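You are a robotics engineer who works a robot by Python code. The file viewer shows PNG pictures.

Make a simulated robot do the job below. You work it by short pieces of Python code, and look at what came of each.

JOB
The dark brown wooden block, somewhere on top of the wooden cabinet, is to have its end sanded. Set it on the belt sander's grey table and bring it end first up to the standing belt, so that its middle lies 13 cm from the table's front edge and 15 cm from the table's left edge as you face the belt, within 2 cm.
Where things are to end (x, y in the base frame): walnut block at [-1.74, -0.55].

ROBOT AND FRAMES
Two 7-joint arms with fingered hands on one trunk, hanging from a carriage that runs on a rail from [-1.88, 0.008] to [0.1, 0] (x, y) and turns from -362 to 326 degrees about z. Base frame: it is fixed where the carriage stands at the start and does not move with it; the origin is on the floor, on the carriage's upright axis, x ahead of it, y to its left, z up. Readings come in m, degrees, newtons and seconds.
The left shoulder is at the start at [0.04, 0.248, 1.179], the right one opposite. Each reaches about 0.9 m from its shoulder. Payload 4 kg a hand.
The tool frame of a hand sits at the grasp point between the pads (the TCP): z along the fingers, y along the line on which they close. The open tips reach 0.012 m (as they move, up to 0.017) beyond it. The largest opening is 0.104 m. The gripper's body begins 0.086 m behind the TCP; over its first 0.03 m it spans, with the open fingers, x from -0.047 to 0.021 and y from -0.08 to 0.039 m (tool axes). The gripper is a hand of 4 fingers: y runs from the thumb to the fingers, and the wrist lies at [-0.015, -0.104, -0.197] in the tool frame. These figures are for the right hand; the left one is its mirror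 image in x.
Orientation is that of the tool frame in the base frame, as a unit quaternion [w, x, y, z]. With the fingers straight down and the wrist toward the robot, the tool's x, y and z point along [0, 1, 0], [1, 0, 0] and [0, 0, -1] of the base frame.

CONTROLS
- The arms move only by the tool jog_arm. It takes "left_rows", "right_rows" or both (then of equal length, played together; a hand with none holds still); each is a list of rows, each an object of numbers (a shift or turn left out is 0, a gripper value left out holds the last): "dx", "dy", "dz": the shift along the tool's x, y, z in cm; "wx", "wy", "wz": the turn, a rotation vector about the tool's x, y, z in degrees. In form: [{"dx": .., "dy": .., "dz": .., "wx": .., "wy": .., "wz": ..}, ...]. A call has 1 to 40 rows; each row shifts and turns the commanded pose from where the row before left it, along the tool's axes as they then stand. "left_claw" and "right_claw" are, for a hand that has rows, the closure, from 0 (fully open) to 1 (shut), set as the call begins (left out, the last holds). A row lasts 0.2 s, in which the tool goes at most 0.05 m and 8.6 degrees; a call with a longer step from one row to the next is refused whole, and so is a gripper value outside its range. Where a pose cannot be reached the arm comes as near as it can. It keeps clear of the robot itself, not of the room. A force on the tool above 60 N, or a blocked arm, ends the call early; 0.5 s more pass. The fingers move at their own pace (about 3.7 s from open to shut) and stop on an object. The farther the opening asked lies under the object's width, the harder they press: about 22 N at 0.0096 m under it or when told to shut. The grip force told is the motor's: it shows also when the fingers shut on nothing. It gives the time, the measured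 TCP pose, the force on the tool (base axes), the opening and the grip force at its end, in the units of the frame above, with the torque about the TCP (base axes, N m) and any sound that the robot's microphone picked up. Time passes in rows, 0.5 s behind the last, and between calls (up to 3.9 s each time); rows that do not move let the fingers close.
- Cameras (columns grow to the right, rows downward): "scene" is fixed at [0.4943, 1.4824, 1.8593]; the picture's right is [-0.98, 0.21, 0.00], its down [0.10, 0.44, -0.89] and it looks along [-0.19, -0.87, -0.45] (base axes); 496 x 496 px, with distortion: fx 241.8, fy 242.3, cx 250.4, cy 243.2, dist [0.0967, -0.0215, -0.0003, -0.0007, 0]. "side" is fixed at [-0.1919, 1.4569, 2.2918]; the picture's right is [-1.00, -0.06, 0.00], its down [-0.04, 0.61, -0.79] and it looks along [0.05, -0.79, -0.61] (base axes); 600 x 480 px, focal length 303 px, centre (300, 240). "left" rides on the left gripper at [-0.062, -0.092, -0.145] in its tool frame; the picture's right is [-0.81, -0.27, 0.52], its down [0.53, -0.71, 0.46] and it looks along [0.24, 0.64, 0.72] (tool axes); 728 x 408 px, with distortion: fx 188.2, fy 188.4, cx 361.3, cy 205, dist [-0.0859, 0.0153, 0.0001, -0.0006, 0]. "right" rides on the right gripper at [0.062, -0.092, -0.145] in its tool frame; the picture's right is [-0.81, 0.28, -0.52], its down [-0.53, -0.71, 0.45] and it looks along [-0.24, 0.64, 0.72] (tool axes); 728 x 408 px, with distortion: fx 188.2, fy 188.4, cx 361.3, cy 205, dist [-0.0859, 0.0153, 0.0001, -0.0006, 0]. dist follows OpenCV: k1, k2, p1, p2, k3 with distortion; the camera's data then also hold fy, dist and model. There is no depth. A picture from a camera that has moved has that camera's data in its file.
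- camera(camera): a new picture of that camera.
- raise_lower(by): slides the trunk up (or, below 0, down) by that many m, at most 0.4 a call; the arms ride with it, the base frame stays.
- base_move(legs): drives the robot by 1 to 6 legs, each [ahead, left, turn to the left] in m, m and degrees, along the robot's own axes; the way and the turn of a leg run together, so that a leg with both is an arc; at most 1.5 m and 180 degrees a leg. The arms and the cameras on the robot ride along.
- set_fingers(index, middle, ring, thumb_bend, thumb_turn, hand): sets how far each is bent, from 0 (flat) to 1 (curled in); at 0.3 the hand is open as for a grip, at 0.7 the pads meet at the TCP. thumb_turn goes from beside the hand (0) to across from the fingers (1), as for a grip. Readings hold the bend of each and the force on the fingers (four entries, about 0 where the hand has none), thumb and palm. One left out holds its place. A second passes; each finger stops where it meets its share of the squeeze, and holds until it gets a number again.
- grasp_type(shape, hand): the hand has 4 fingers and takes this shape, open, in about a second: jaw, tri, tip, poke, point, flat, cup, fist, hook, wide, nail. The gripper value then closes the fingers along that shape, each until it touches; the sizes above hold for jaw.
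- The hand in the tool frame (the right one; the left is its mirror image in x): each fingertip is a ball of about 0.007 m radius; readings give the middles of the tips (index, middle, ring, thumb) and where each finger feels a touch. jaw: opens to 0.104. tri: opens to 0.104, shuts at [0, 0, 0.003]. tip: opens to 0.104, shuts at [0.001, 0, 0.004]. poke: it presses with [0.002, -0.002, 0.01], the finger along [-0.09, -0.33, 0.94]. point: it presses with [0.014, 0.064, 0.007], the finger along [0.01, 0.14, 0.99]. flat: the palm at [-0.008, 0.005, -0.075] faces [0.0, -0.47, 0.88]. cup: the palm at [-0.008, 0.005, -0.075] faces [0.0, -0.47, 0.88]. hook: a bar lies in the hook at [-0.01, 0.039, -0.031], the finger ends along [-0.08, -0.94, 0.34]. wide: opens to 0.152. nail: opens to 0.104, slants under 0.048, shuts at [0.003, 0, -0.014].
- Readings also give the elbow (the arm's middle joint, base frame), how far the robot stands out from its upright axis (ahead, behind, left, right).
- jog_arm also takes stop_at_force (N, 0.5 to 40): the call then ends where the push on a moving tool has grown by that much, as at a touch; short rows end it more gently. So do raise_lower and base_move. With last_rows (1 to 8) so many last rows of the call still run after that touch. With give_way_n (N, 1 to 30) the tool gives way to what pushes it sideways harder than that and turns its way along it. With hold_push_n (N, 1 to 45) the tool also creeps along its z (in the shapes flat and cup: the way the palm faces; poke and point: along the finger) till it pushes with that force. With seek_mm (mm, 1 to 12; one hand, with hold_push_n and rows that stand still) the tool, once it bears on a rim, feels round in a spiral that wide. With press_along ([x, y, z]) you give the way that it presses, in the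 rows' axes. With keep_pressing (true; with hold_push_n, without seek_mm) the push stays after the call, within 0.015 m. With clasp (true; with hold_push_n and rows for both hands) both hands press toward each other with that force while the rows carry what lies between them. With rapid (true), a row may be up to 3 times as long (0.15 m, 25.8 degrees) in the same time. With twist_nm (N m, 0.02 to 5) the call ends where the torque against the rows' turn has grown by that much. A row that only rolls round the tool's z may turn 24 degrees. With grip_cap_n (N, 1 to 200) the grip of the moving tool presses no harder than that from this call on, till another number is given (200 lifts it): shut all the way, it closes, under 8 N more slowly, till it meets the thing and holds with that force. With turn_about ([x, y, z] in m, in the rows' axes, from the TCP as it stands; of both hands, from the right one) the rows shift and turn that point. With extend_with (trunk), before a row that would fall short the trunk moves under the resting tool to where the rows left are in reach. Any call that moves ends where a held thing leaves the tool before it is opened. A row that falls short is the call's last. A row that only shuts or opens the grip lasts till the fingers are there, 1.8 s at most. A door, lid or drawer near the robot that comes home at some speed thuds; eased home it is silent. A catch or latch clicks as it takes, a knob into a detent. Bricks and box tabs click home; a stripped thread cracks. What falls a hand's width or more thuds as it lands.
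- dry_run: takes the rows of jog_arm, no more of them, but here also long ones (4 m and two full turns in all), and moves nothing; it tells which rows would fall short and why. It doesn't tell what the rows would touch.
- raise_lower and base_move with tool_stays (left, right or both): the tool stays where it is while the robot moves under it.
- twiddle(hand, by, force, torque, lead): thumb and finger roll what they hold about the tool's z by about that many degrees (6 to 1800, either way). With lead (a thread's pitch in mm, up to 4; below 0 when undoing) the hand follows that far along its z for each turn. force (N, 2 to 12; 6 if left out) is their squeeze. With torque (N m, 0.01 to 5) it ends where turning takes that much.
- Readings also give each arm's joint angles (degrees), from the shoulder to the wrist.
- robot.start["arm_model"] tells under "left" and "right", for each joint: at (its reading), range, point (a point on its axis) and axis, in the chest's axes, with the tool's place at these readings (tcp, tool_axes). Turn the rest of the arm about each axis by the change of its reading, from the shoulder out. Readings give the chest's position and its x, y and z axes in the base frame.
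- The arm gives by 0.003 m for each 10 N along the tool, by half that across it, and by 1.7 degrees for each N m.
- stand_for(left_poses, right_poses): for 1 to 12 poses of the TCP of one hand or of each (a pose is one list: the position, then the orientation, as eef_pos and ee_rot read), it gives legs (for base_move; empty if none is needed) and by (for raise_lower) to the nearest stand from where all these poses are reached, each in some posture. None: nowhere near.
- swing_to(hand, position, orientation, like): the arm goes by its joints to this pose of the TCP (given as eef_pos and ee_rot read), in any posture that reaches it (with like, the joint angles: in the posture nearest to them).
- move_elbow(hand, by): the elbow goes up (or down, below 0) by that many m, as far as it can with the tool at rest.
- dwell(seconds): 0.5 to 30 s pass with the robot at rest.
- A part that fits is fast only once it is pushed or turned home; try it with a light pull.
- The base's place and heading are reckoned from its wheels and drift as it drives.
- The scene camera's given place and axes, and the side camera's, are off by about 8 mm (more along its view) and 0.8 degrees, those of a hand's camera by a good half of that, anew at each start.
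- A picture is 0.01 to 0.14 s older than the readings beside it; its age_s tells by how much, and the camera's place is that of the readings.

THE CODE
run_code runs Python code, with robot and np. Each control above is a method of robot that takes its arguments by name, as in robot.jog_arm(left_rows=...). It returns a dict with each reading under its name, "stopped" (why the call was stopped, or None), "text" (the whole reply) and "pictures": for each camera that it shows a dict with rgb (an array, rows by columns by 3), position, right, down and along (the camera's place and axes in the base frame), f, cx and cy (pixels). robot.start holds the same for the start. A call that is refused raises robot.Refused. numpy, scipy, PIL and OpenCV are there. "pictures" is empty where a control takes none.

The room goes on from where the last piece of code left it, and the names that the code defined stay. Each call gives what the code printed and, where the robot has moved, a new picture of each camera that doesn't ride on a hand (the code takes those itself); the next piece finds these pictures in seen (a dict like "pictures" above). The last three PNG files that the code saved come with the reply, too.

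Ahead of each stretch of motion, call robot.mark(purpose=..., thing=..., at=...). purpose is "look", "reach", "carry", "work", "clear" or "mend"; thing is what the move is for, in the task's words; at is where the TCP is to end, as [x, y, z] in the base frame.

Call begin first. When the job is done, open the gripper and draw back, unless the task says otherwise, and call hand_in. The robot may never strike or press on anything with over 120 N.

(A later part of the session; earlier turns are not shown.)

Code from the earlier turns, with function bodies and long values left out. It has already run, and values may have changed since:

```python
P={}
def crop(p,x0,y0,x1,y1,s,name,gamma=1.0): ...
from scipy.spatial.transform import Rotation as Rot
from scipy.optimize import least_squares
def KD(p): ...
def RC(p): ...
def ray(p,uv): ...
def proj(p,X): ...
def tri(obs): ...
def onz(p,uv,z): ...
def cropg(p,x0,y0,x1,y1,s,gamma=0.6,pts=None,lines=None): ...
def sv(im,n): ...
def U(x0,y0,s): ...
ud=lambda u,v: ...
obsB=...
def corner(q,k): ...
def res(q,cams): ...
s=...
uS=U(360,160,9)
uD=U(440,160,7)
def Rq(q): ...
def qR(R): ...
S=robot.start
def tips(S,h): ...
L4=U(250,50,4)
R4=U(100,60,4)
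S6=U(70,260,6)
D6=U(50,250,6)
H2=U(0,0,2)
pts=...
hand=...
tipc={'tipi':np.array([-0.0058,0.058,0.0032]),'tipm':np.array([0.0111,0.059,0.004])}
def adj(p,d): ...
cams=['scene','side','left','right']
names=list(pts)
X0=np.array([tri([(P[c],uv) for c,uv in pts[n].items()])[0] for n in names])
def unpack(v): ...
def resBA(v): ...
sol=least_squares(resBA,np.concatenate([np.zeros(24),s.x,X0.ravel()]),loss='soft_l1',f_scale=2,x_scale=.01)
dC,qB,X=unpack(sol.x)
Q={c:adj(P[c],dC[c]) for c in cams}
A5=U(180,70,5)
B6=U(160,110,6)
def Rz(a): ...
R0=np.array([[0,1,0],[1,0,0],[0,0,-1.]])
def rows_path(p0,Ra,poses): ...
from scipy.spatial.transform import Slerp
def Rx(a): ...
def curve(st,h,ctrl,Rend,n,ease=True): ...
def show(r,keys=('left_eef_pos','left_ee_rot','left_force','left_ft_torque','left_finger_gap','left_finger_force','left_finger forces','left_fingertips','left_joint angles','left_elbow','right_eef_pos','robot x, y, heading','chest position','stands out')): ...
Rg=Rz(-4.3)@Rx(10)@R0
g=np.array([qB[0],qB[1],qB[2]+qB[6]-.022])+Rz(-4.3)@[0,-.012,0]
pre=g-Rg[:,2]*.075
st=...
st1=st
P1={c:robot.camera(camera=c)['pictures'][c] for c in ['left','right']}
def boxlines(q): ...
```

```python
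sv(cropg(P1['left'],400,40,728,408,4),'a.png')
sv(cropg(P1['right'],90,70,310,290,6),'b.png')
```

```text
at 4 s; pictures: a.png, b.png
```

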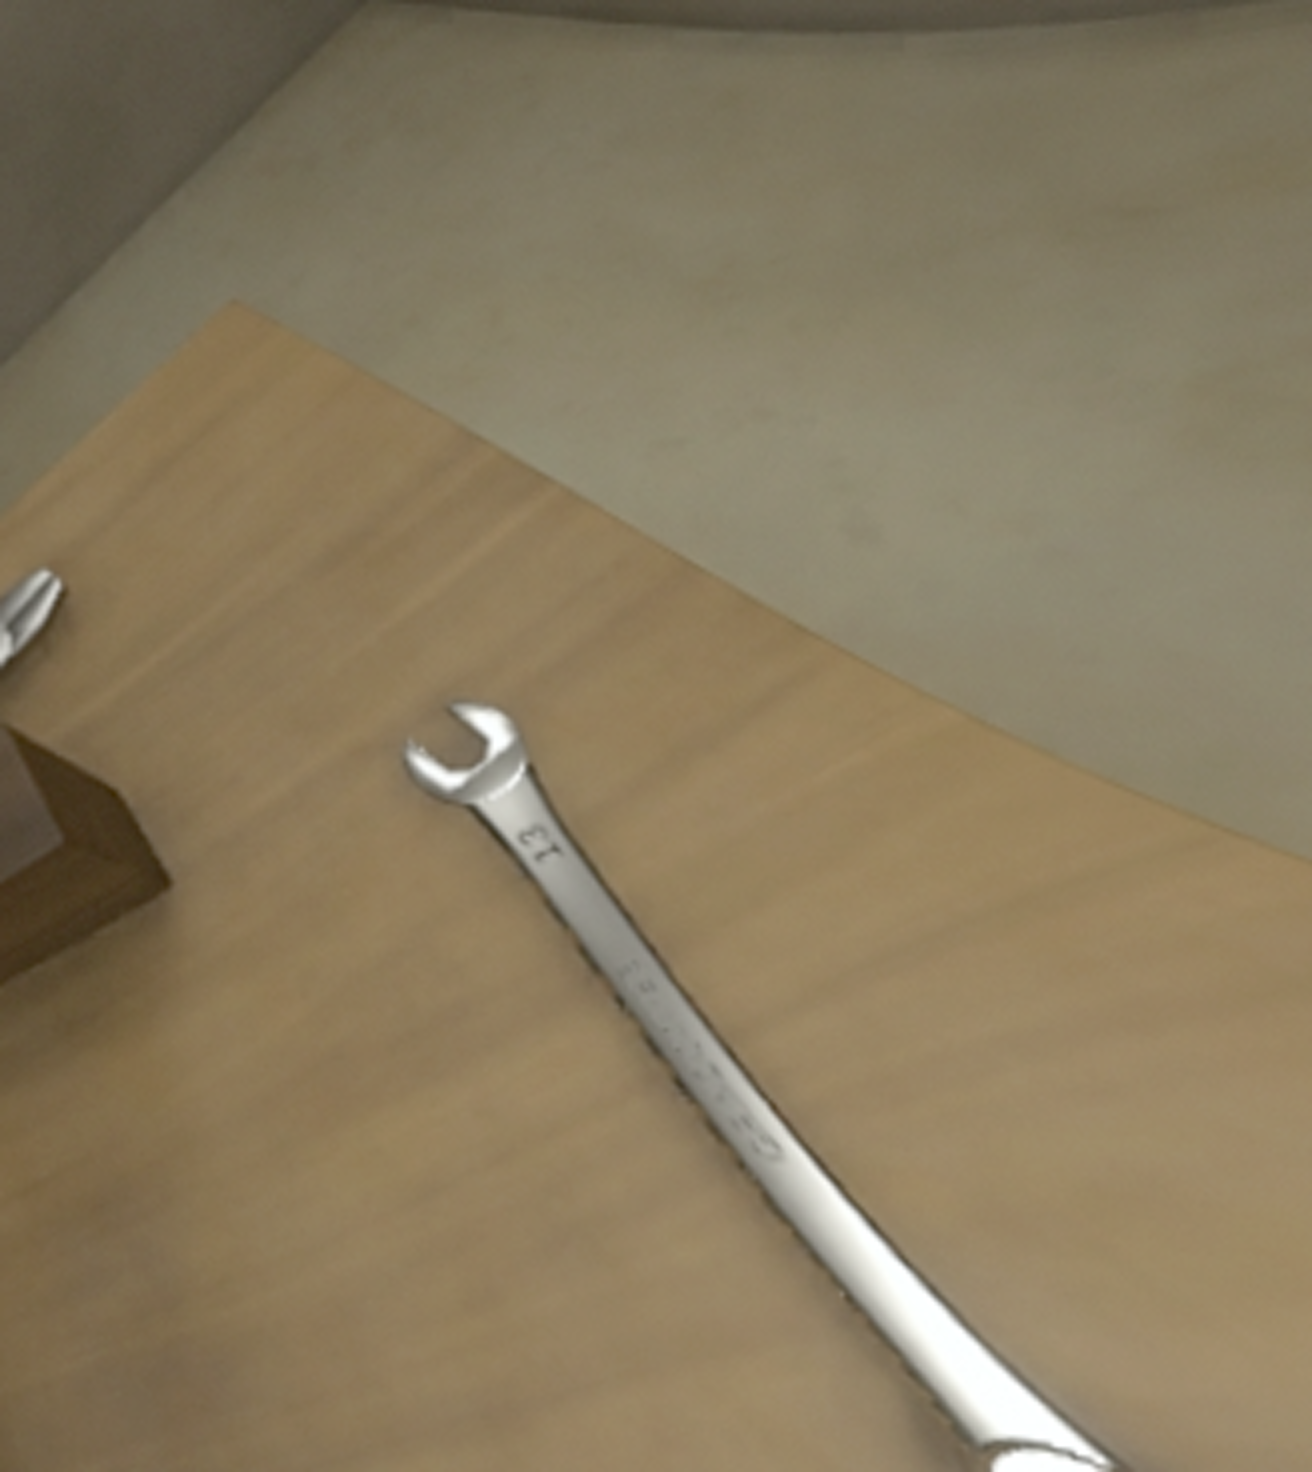

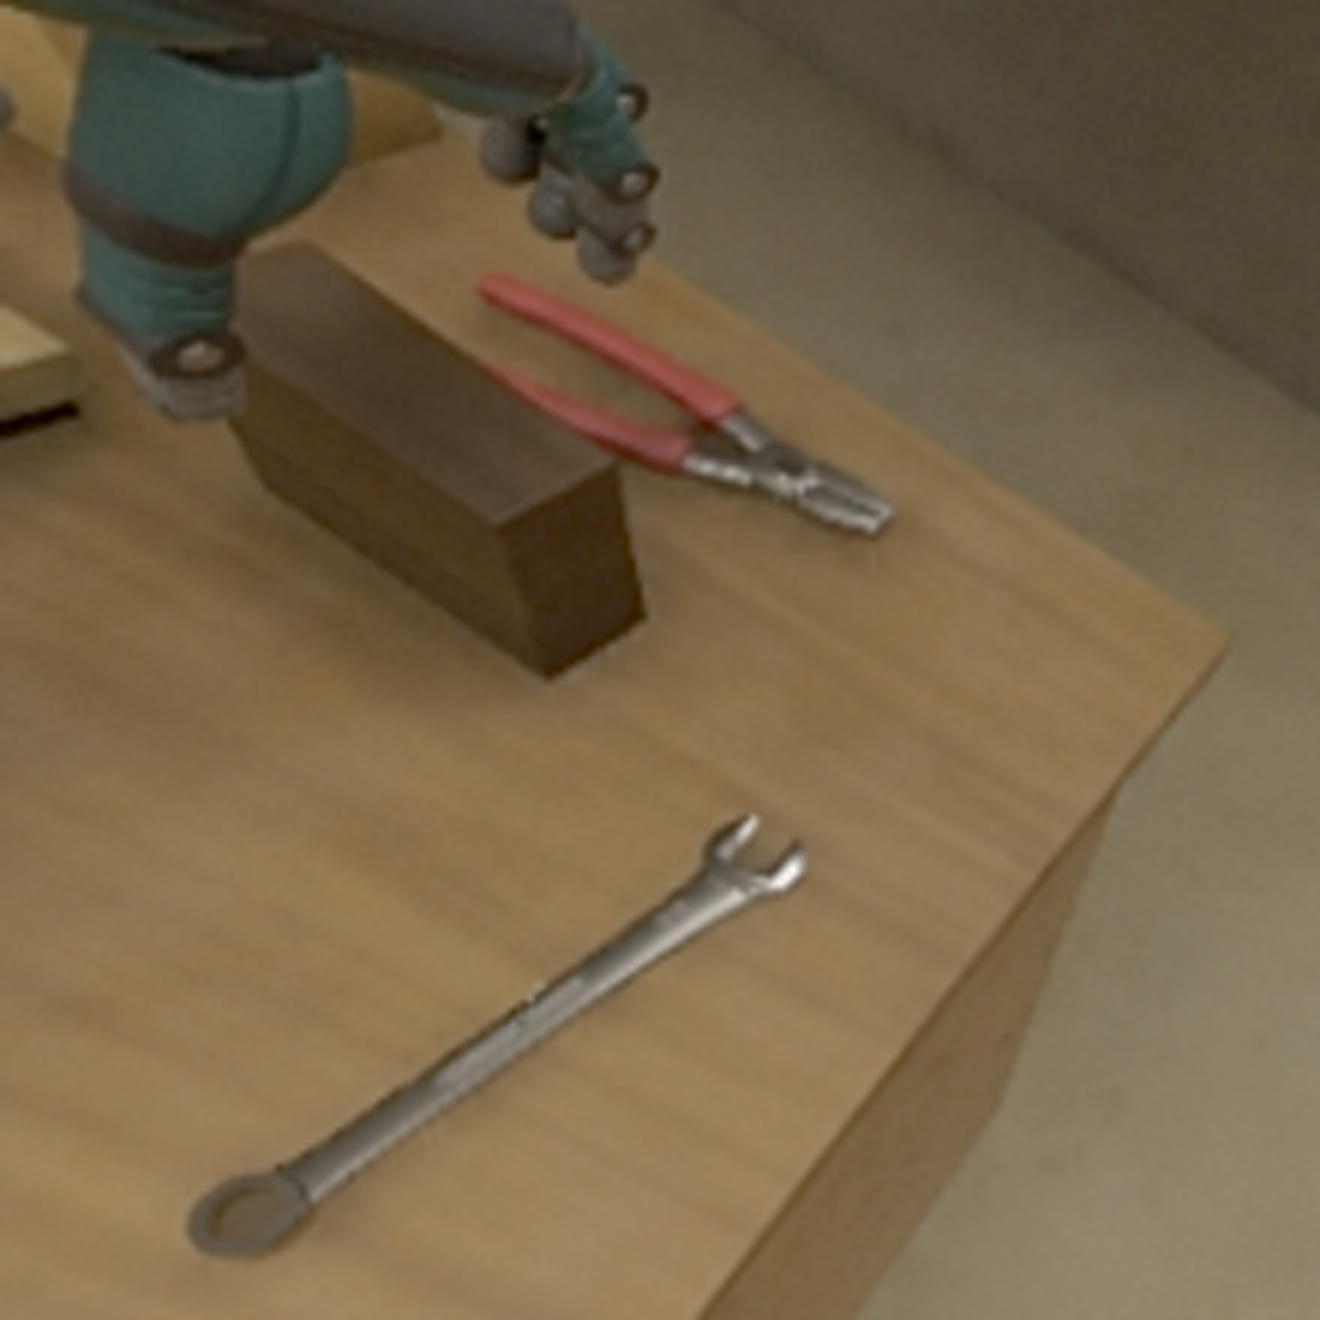

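```python
La=U(250,130,5);Lb=U(400,40,4);Rb=U(90,70,6)
V={c:(P[c],c) for c in cams};V['l1']=(P1['left'],'left');V['r1']=(P1['right'],'right')
obsB[(1,-1,1)].update(l1=La(755,455),r1=Rb(615,461))
obsB[(-1,-1,1)].update(l1=La(830,602),r1=Rb(498,526))
obsB[(1,-1,0)].update(l1=La(897,539),r1=Rb(648,616))
obsB[(-1,-1,0)].update(l1=La(966,656),r1=Rb(550,682))
obsB[(1,1,1)].update(r1=Rb(305,241));obsB[(-1,1,0)].update(r1=Rb(269,490))
pts['cabFR'].update(l1=Lb(234,297),r1=Rb(1233,635))
pts['ring'].update(r1=Rb(249,1214))
pts['brdFR'].update(l1=La(509,904),r1=U(0,0,3)(306,385))
pts['room'].update(l1=Lb(370,0))
pts['plier']={'l1':La(818,270),'r1':Rb(885,520),'right':R4(642,315)}
pts['jaw']={'l1':Lb(470,762),'r1':Rb(750,872),'right':R4(573,505)}
pts['shTL']={'scene':B6(90,84),'side':A5(85,165)};pts['shTR']={'scene':B6(882,73),'side':A5(870,182)}
names=list(pts)
X0=np.array([tri([(adj(V[c][0],dC[V[c][1]]),uv) for c,uv in pts[n].items()])[0] for n in names])
T1=tips(st1,'left')
def resBA(v):
    d,q,X=unpack(v[:-12]);e={'l1':v[-12:-6],'r1':v[-6:]}
    Q={k:adj(p,d[c]+e.get(k,0)) for k,(p,c) in V.items()};r=[]
    for k in e: r+=[e[k][:3]/.001,e[k][3:]/np.radians(.1)]
    for c in cams:
        k=1 if c in('scene','side') else .6
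        r+=[d[c][:3]/(.006*k),d[c][3:]/np.radians(.55*k)]
    for k,o in obsB.items():
        for c,uv in o.items(): r.append((proj(Q[c],corner(q,k))[0]-uv)/.4)
    for n in names:
        for c,uv in pts[n].items(): r.append((proj(Q[c],X[n])[0]-uv)/.5)
    for n in tipc:
        for h,uv,m in(('left',hand[n][0],1),('right',hand[n][1],-1)):
            Xw=np.array(S[h+'_eef_pos'])+Rq(S[h+'_ee_rot'])@(tipc[n]*[m,1,1]);r.append((proj(Q[h],Xw)[0]-uv)/2)
    r.append((proj(Q['l1'],T1[:2])-[La(517,362),La(452,400)]).ravel()/2)
    r.append((proj(Q['r1'],T1[:3])-[Rb(607,254),Rb(556,209),Rb(511,153)]).ravel()/2)
    r.append(np.array([X['room'][2],X['footFR'][2],X['footBL'][2]])/.004)
    r.append(np.array([X['cabFR'][2]-q[2],X['cabNR'][2]-q[2],X['cabNL'][2]-q[2],X['boxBNR'][2]-q[2],X['FL'][2]-X['FR'][2],X['FL'][2]-X['BL'][2],X['FL'][2]-X['dust'][2],X['bFL'][2]-X['bFR'][2],X['bFL'][2]-X['bBL'][2],X['brdFR'][2]-X['brdNR'][2],X['brdNL'][2]-X['brdNR'][2]])/.001)
    return np.concatenate(r)
sol=least_squares(resBA,np.concatenate([sol.x[:31],X0.ravel(),np.zeros(12)]),loss='soft_l1',f_scale=2,x_scale=.01,max_nfev=25)
dC,qB,X=unpack(sol.x[:-12])
for c in cams: print(c,dC[c][:3],np.degrees(dC[c][3:]))
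print(sol.x[-12:])
print(qB,np.degrees(qB[3]),np.sqrt(np.mean(sol.fun**2)),np.abs(sol.fun).max())
for n in ['FL','FR','BL','roller','dust','cabFR','cabNR','cabNL']: print(n,X[n])
Q={c:adj(P[c],dC[c]) for c in cams}
```

```text
scene [-0.0001 -0.0082  0.0107] [ 0.4127  0.0412 -0.264 ]
side [-0.0022 -0.0025 -0.0074] [-0.1239  0.1021  0.6779]
left [ 0.004  -0.0009  0.0048] [ 0.7849  0.0021 -0.1593]
right [ 0.0029 -0.0048  0.002 ] [-0.3041 -0.1381 -0.1943]
[ 0.0003 -0.0009 -0.0001 -0.0042 -0.0026  0.0008  0.0006  0.0007  0.0006
  0.0009 -0.0008  0.0007]
[ 0.8203  0.2759  0.9057 -0.0736  0.0379  0.1075  0.082 ] -4.218816868388728 0.6442578026363968 2.645759570866403
FL [-1.6052 -0.4289  0.9873]
FR [-1.8852 -0.4455  0.9872]
BL [-1.6115 -0.6734  0.9873]
roller [-1.7006 -0.661   1.284 ]
dust [-1.7453 -0.5382  0.9875]
cabFR [0.9747 0.0561 0.9052]
cabNR [0.4313 0.058  0.9057]
cabNL [0.4332 0.7243 0.9046]
at 4 s; pictures: none, as the robot has not moved
```

```python
g=np.array([qB[0]-.0007,qB[1],qB[2]+qB[6]-.024])+Rz(-4.3)@[0,-.009,0]
robot.mark(purpose='reach',thing='dark brown wooden block',at=[float(v) for v in g])
st=robot.jog_arm(left_rows=curve(st,'left',[g],Rg,6),left_claw=0.35);show(st)
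if st['stopped'] is None and np.linalg.norm(st['left_force'])<2:
    st=robot.jog_arm(left_rows=[dict(dx=0)],left_claw=1.0);print(st['text'])
st2=st
P2={c:robot.camera(camera=c)['pictures'][c] for c in ['left','right']}
sv(cropg(adj(P2['left'],dC['left']),250,110,500,360,5,lines=boxlines(qB)),'a.png')
sv(cropg(adj(P2['right'],dC['right']),50,20,270,220,6,lines=boxlines(qB),pts=tips(st,'left')),'b.png')
```

```text
stopped: None t 6.1
  left_eef_pos [0.8196, 0.2667, 0.9643]
  left_ee_rot [-0.059, 0.731, 0.677, 0.064]
  left_force [0.2, 0.5, 0.2]
  left_ft_torque [-0.01, -0.01, -0.02]
  left_finger_gap 0.0695
  left_finger_force 0.0
  left_finger forces [0.0, 0.1, 0.0, 0.0, 0.1, 0.0]
  left_fingertips [[-0.0059, 0.0407, 0.0039], [0.0102, 0.0414, 0.0038], [0.0269, 0.0415, -0.0003], [0.0005, -0.0417, 0.003]]
  left_joint angles [64.2, 30.2, -47.8, 71.6, 36.3, -76.4, 19.6]
  left_elbow [0.3996, 0.3881, 1.0711]
  right_eef_pos [0.722, -0.07, 1.1836]
  robot x, y, heading [0.0949, -0.0032, -0.3]
  chest position [0.0883, -0.0003, 1.1801]
  stands out [0.801, 0.094, 0.474, 0.431]
t: 8.4
left_eef_pos: [0.8191, 0.2669, 0.9644]
left_ee_rot: [-0.06, 0.731, 0.677, 0.064]
left_force: [1.0, -0.2, -0.8]
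left_mean force: [0.21, -0.15, 0.06]
left_ft_torque: [0.0, -0.02, -0.04]
left_finger_gap: 0.0316
left_finger_force: 21.9
left_shape: jaw
left_bend: [0.57, 0.57, 0.58, 0.56, 1.0]
left_finger forces: [13.7, 4.0, 2.7, 0.0, 20.0, 0.0]
left_fingertips: [[-0.006, 0.0238, 0.0043], [0.0108, 0.0238, 0.0032], [0.028, 0.0233, -0.0001], [-0.0007, -0.0261, 0.003]]
left_touch: [[-0.0061, 0.0188, 0.0046], [0.011, 0.0191, 0.0043], [0.0276, 0.0182, -0.0005], [0.0002, -0.0205, 0.0026]]
left_joint angles: [64.1, 30.3, -47.8, 71.7, 36.4, -76.5, 19.6]
left_elbow: [0.4032, 0.3937, 1.0729]
right_eef_pos: [0.722, -0.07, 1.1837]
right_ee_rot: [0.001, 0.708, 0.707, 0.001]
right_force: [-0.7, -0.6, 0.0]
right_mean force: [0.05, 0.03, 0.05]
right_ft_torque: [0.01, -0.01, 0.01]
right_finger_gap: 0.1036
right_finger_force: 0.1
right_shape: jaw
right_bend: [0.3, 0.3, 0.3, 0.3, 0.97]
right_finger forces: [0.0, 0.1, 0.0, 0.1, 0.1, 0.0]
right_fingertips: [[0.006, 0.0583, 0.0029], [-0.0112, 0.0588, 0.0037], [-0.028, 0.0591, 0.0], [-0.0005, -0.0586, 0.0025]]
right_joint angles: [100.8, 24.0, -73.3, 81.6, -114.4, 91.4, -126.3]
right_elbow: [0.4315, -0.3526, 1.2459]
left joints allow a turn about the tool's z of: [70.0, -90.0]
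trunk travel left (down, up): [-0.381, 0.382]
robot x, y, heading: [0.0949, -0.0032, -0.3]
stands out: [0.791, 0.094, 0.475, 0.431]
chest position: [0.0883, -0.0004, 1.1801]
chest axes: [[1.0, -0.0001, 0.0], [0.0001, 1.0, -0.0001], [0.0, 0.0001, 1.0]]
at 8 s; pictures: scene, side, a.png, b.png
```

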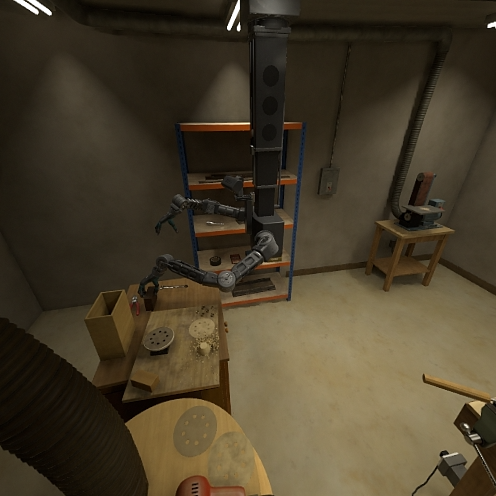

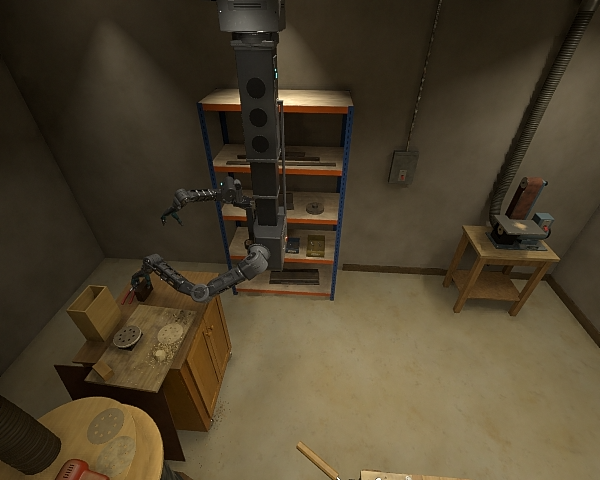

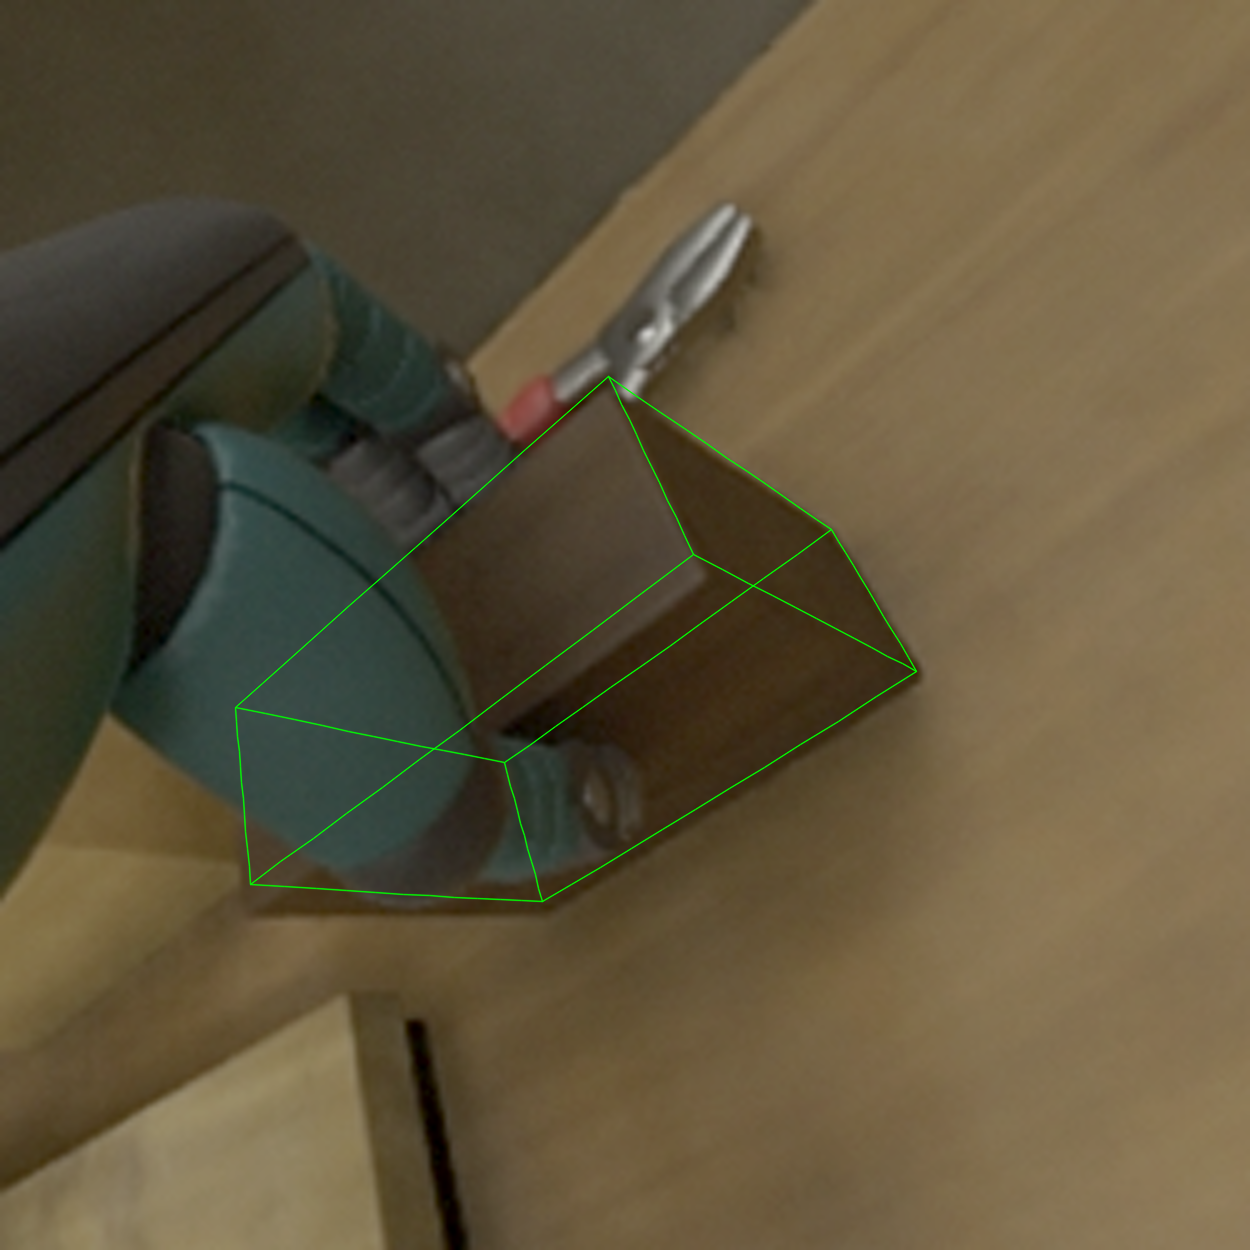

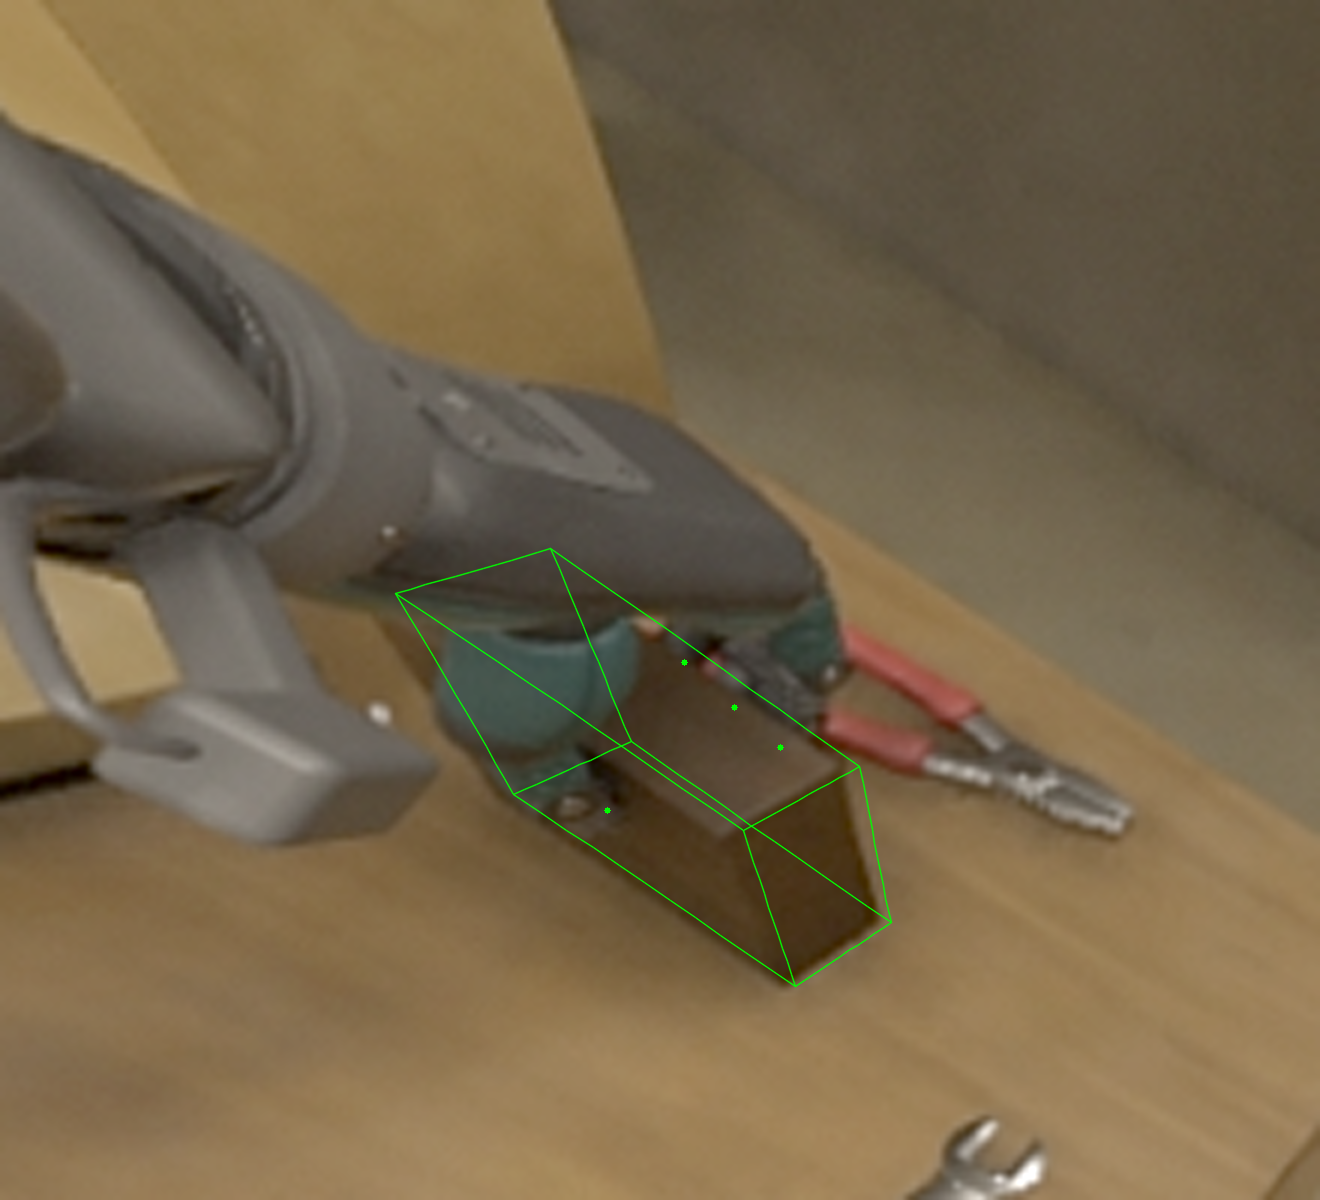

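```python
robot.mark(purpose='carry',thing='dark brown wooden block',at=[-1.74,-0.51,1.046])
Rc=Rz(-15)@Rx(10)@R0
p=np.array(st['left_eef_pos'])
rows=curve(st,'left',[p+[0,0,.13],[0.673,0.252,1.125]],Rc,10)
d=robot.dry_run(left_rows=rows);print(d['text'])
if 'every row' in d['text']:
    st=robot.jog_arm(left_rows=rows);show(st)
st3=st
P3={c:robot.camera(camera=c)['pictures'][c] for c in ['left','right']}
sv(np.hstack([cropg(P2['left'],280,170,450,310,5),cropg(P3['left'],280,170,450,310,5)]),'a.png')
sv(cropg(P3['right'],0,0,728,408,2),'b.png')
```

```text
every row is in reach
left fingertips at the last pose, as now bent (base frame): [[0.693, 0.241, 1.12], [0.698, 0.257, 1.124], [0.701, 0.273, 1.13], [0.647, 0.258, 1.122]]
stopped: None t 11.0
  left_eef_pos [0.6723, 0.2521, 1.1258]
  left_ee_rot [-0.052, 0.789, 0.607, 0.072]
  left_force [0.0, -0.3, -2.2]
  left_ft_torque [-0.03, 0.02, 0.02]
  left_finger_gap 0.0315
  left_finger_force 22.0
  left_finger forces [13.6, 3.8, 2.7, 0.1, 20.0, 0.0]
  left_fingertips [[-0.006, 0.0238, 0.0043], [0.0107, 0.0242, 0.0036], [0.0272, 0.0232, -0.0007], [-0.0007, -0.0261, 0.003]]
  left_joint angles [67.4, 43.3, -37.4, 105.3, 52.7, -100.2, 20.6]
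  left_elbow [0.3688, 0.4573, 1.1056]
  right_eef_pos [0.7219, -0.0701, 1.1836]
  robot x, y, heading [0.0949, -0.0032, -0.3]
  chest position [0.0895, 0.0011, 1.1797]
  stands out [0.708, 0.094, 0.54, 0.431]
at 11 s; pictures: scene, side, a.png, b.png
```

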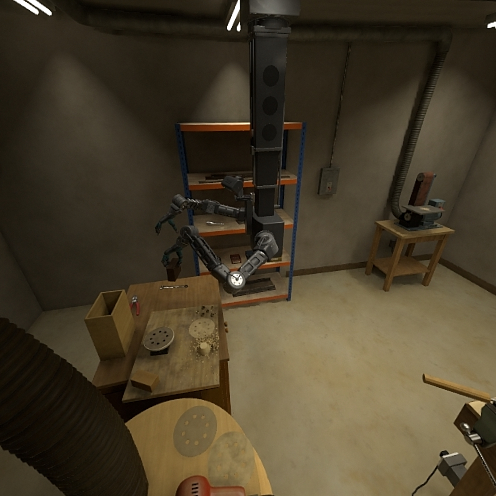

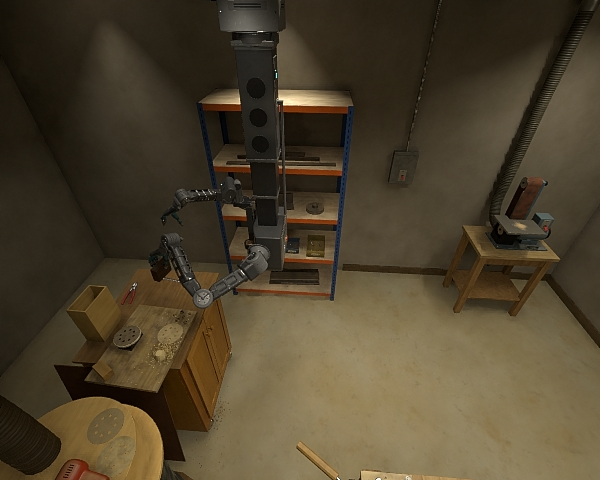

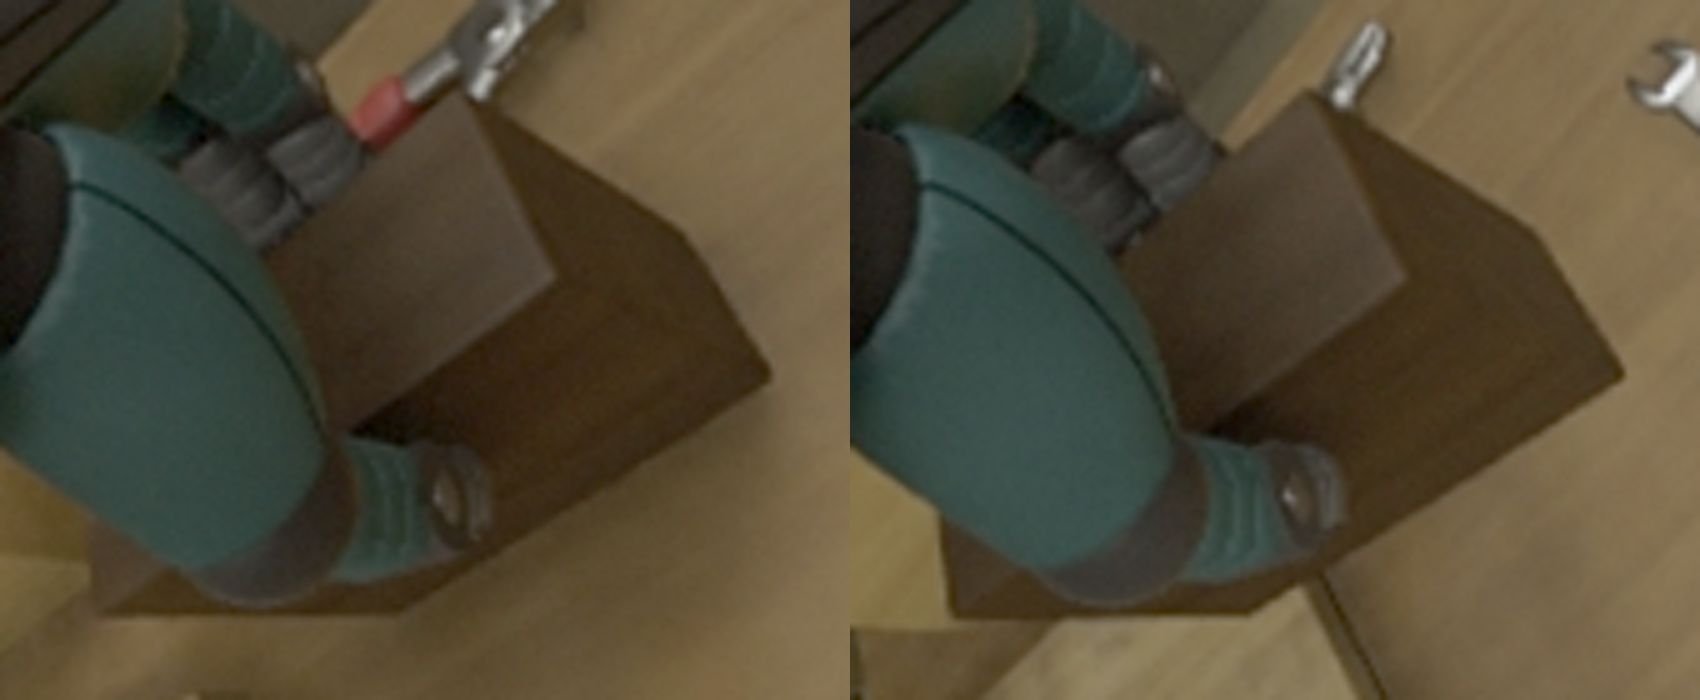

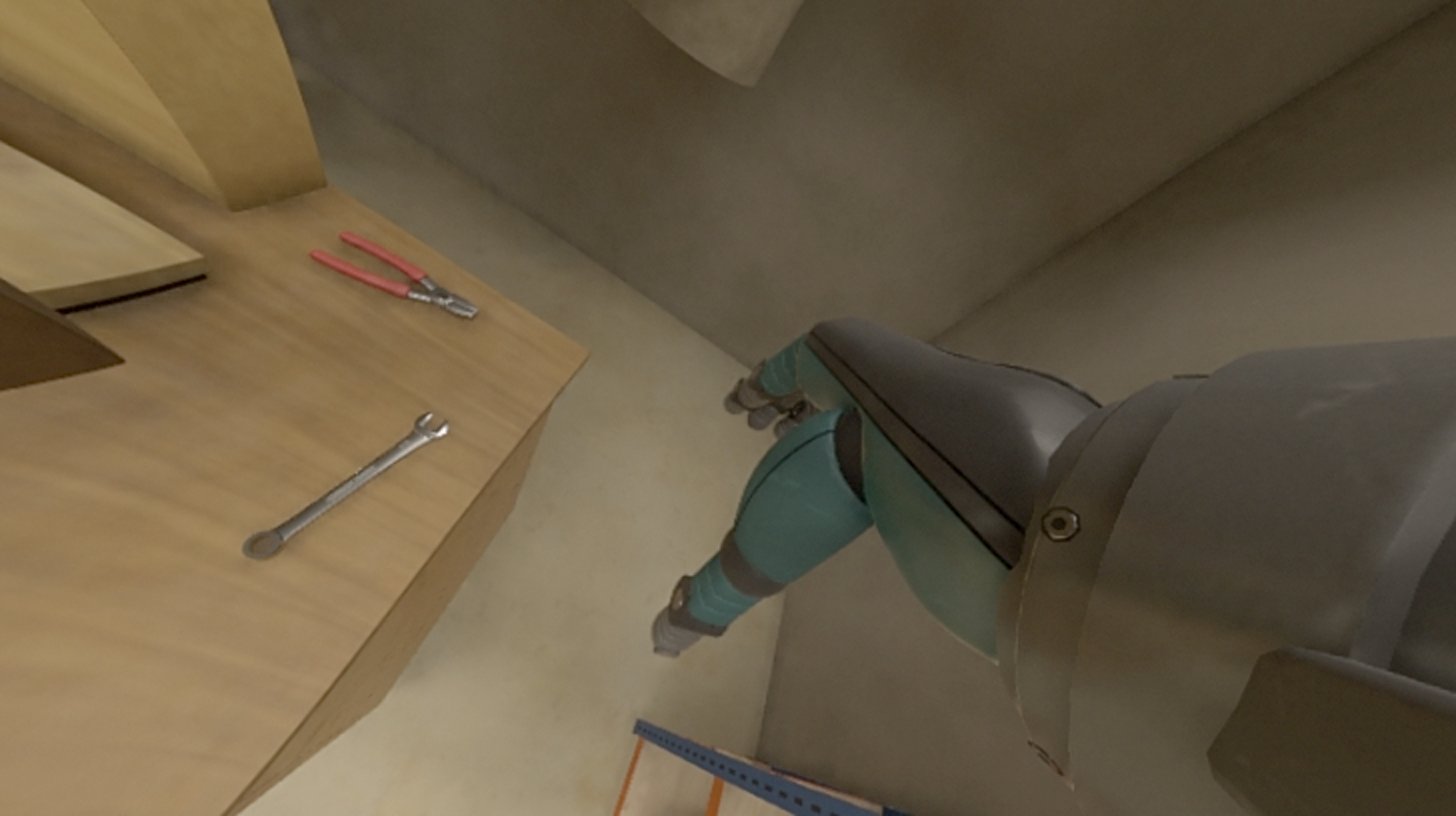

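```python
st=robot.base_move(legs=[[-1.22,0.005,0],[0,0,-115]]);print(st['text'])
st4=st
P4={c:robot.camera(camera=c)['pictures'][c] for c in ['left','right','scene','side']}
zT=0.987
TL=[(X['FL'],X['FR']),(X['FL'],X['BL']),(X['bFL'],X['bFR']),(X['bFL'],X['bBL'])]
sv(cropg(adj(P4['left'],dC['left']),0,0,728,408,2,lines=TL,pts=[X['roller'],X['roller2'],X['red'],[-1.74,-.55,zT]]),'a.png')
sv(cropg(adj(P4['right'],dC['right']),0,0,728,408,2),'b.png')
```

```text
t: 22.0
left_eef_pos: [-1.1642, -0.6291, 1.1257]
left_ee_rot: [0.032, 0.934, -0.345, 0.082]
left_force: [0.8, 0.2, -2.2]
left_ft_torque: [0.02, -0.01, -0.01]
left_finger_gap: 0.031
left_finger_force: 22.1
left_shape: jaw
left_bend: [0.58, 0.58, 0.59, 0.55, 1.0]
left_finger forces: [13.3, 3.7, 3.4, 0.0, 20.4, 0.1]
left_fingertips: [[-0.006, 0.0238, 0.0043], [0.0111, 0.0228, 0.0032], [0.0282, 0.0218, 0.0005], [-0.0007, -0.0261, 0.003]]
left_touch: [[-0.0064, 0.0191, 0.0057], [0.0108, 0.018, 0.0039], [0.0279, 0.0177, 0.0005], [-0.0007, -0.0217, 0.0027]]
left_joint angles: [67.5, 43.2, -37.5, 105.2, 52.7, -100.2, 20.6]
left_elbow: [-0.8484, -0.4446, 1.1048]
right_eef_pos: [-1.4763, -0.5324, 1.1848]
right_ee_rot: [0.0, 0.975, -0.222, 0.0]
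right_force: [-0.3, -0.2, -0.9]
right_ft_torque: [-0.01, 0.02, 0.01]
right_finger_gap: 0.1036
right_finger_force: 0.0
right_shape: jaw
right_bend: [0.3, 0.3, 0.3, 0.3, 0.97]
right_finger forces: [0.0, 0.0, 0.1, 0.0, 0.0, 0.0]
right_fingertips: [[0.006, 0.0583, 0.0029], [-0.0112, 0.0588, 0.0037], [-0.028, 0.0591, 0.0], [-0.0005, -0.0586, 0.0025]]
right_joint angles: [100.9, 23.9, -73.3, 81.5, -114.3, 91.5, -126.3]
right_elbow: [-1.6049, -0.1459, 1.2456]
trunk travel left (down, up): [-0.381, 0.382]
robot x, y, heading: [-1.141, 0.0054, -115.8]
stands out: [0.708, 0.094, 0.54, 0.431]
chest position: [-1.1399, 0.0043, 1.1782]
chest axes: [[-0.4339, -0.901, -0.0002], [0.901, -0.4339, 0.0001], [-0.0002, -0.0001, 1.0]]
at 22 s; pictures: scene, side, a.png, b.png
```

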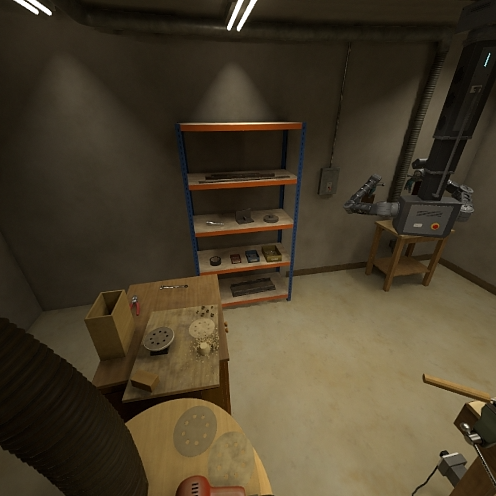

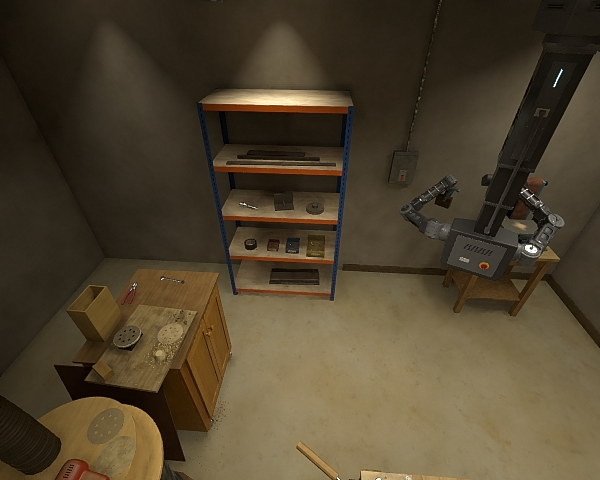

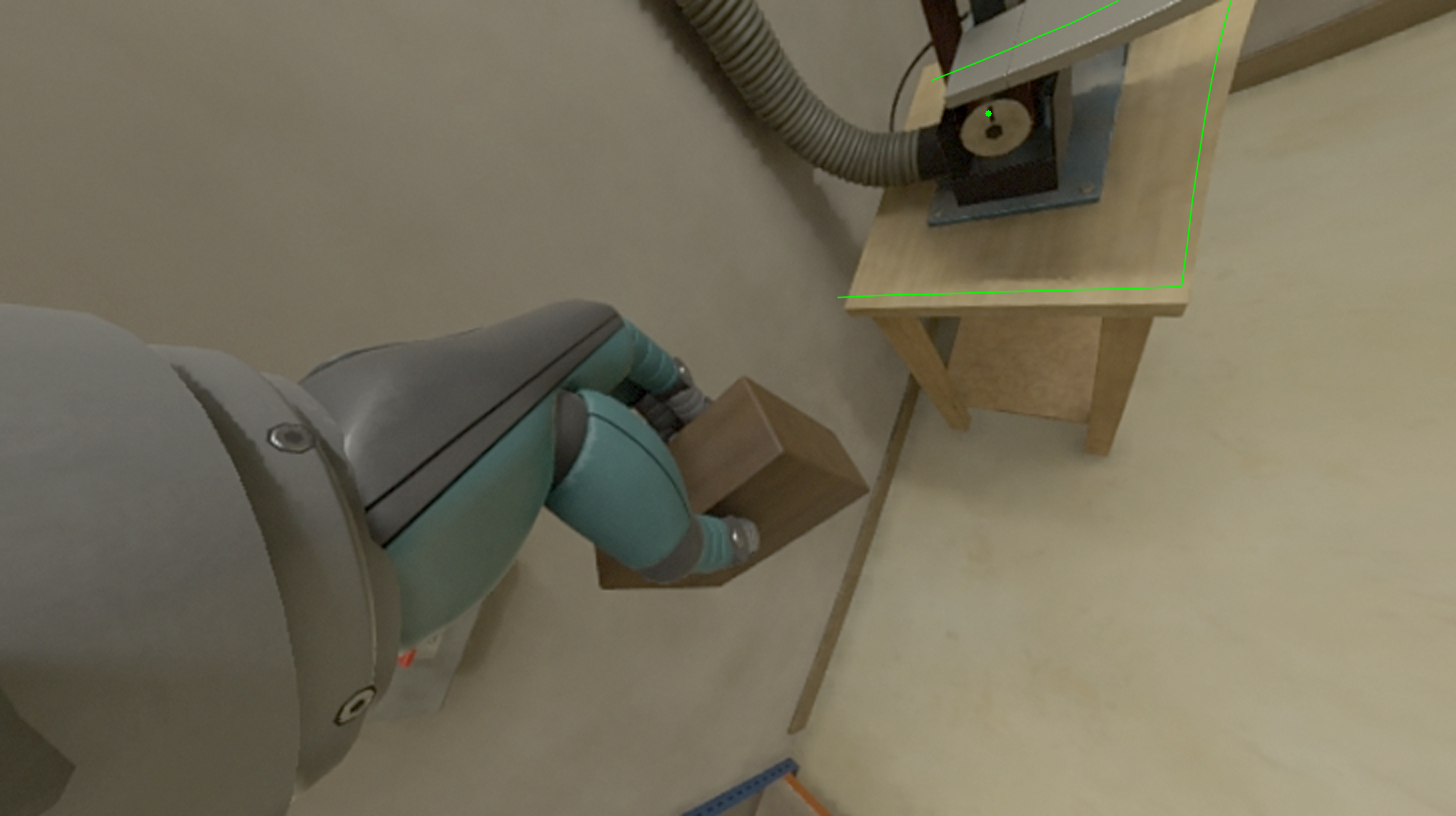

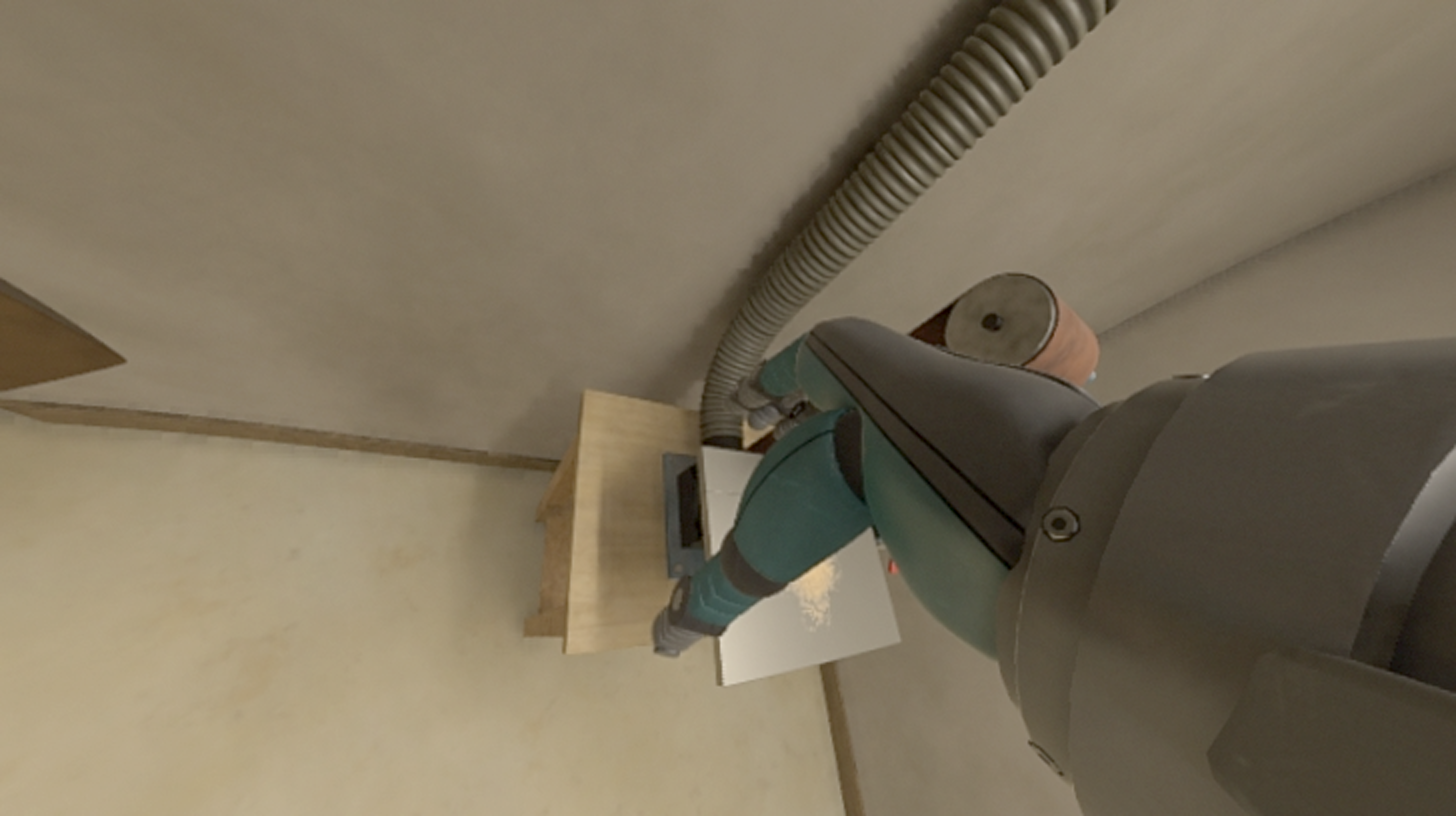

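```python
sv(cropg(P4['left'],400,0,650,240,6,gamma=.8),'a.png')
sv(cropg(P4['right'],250,120,560,360,5,gamma=.8),'b.png')
sv(cropg(P4['left'],280,170,450,310,8),'c.png')
```

```text
at 22 s; pictures: a.png, b.png, c.png
```

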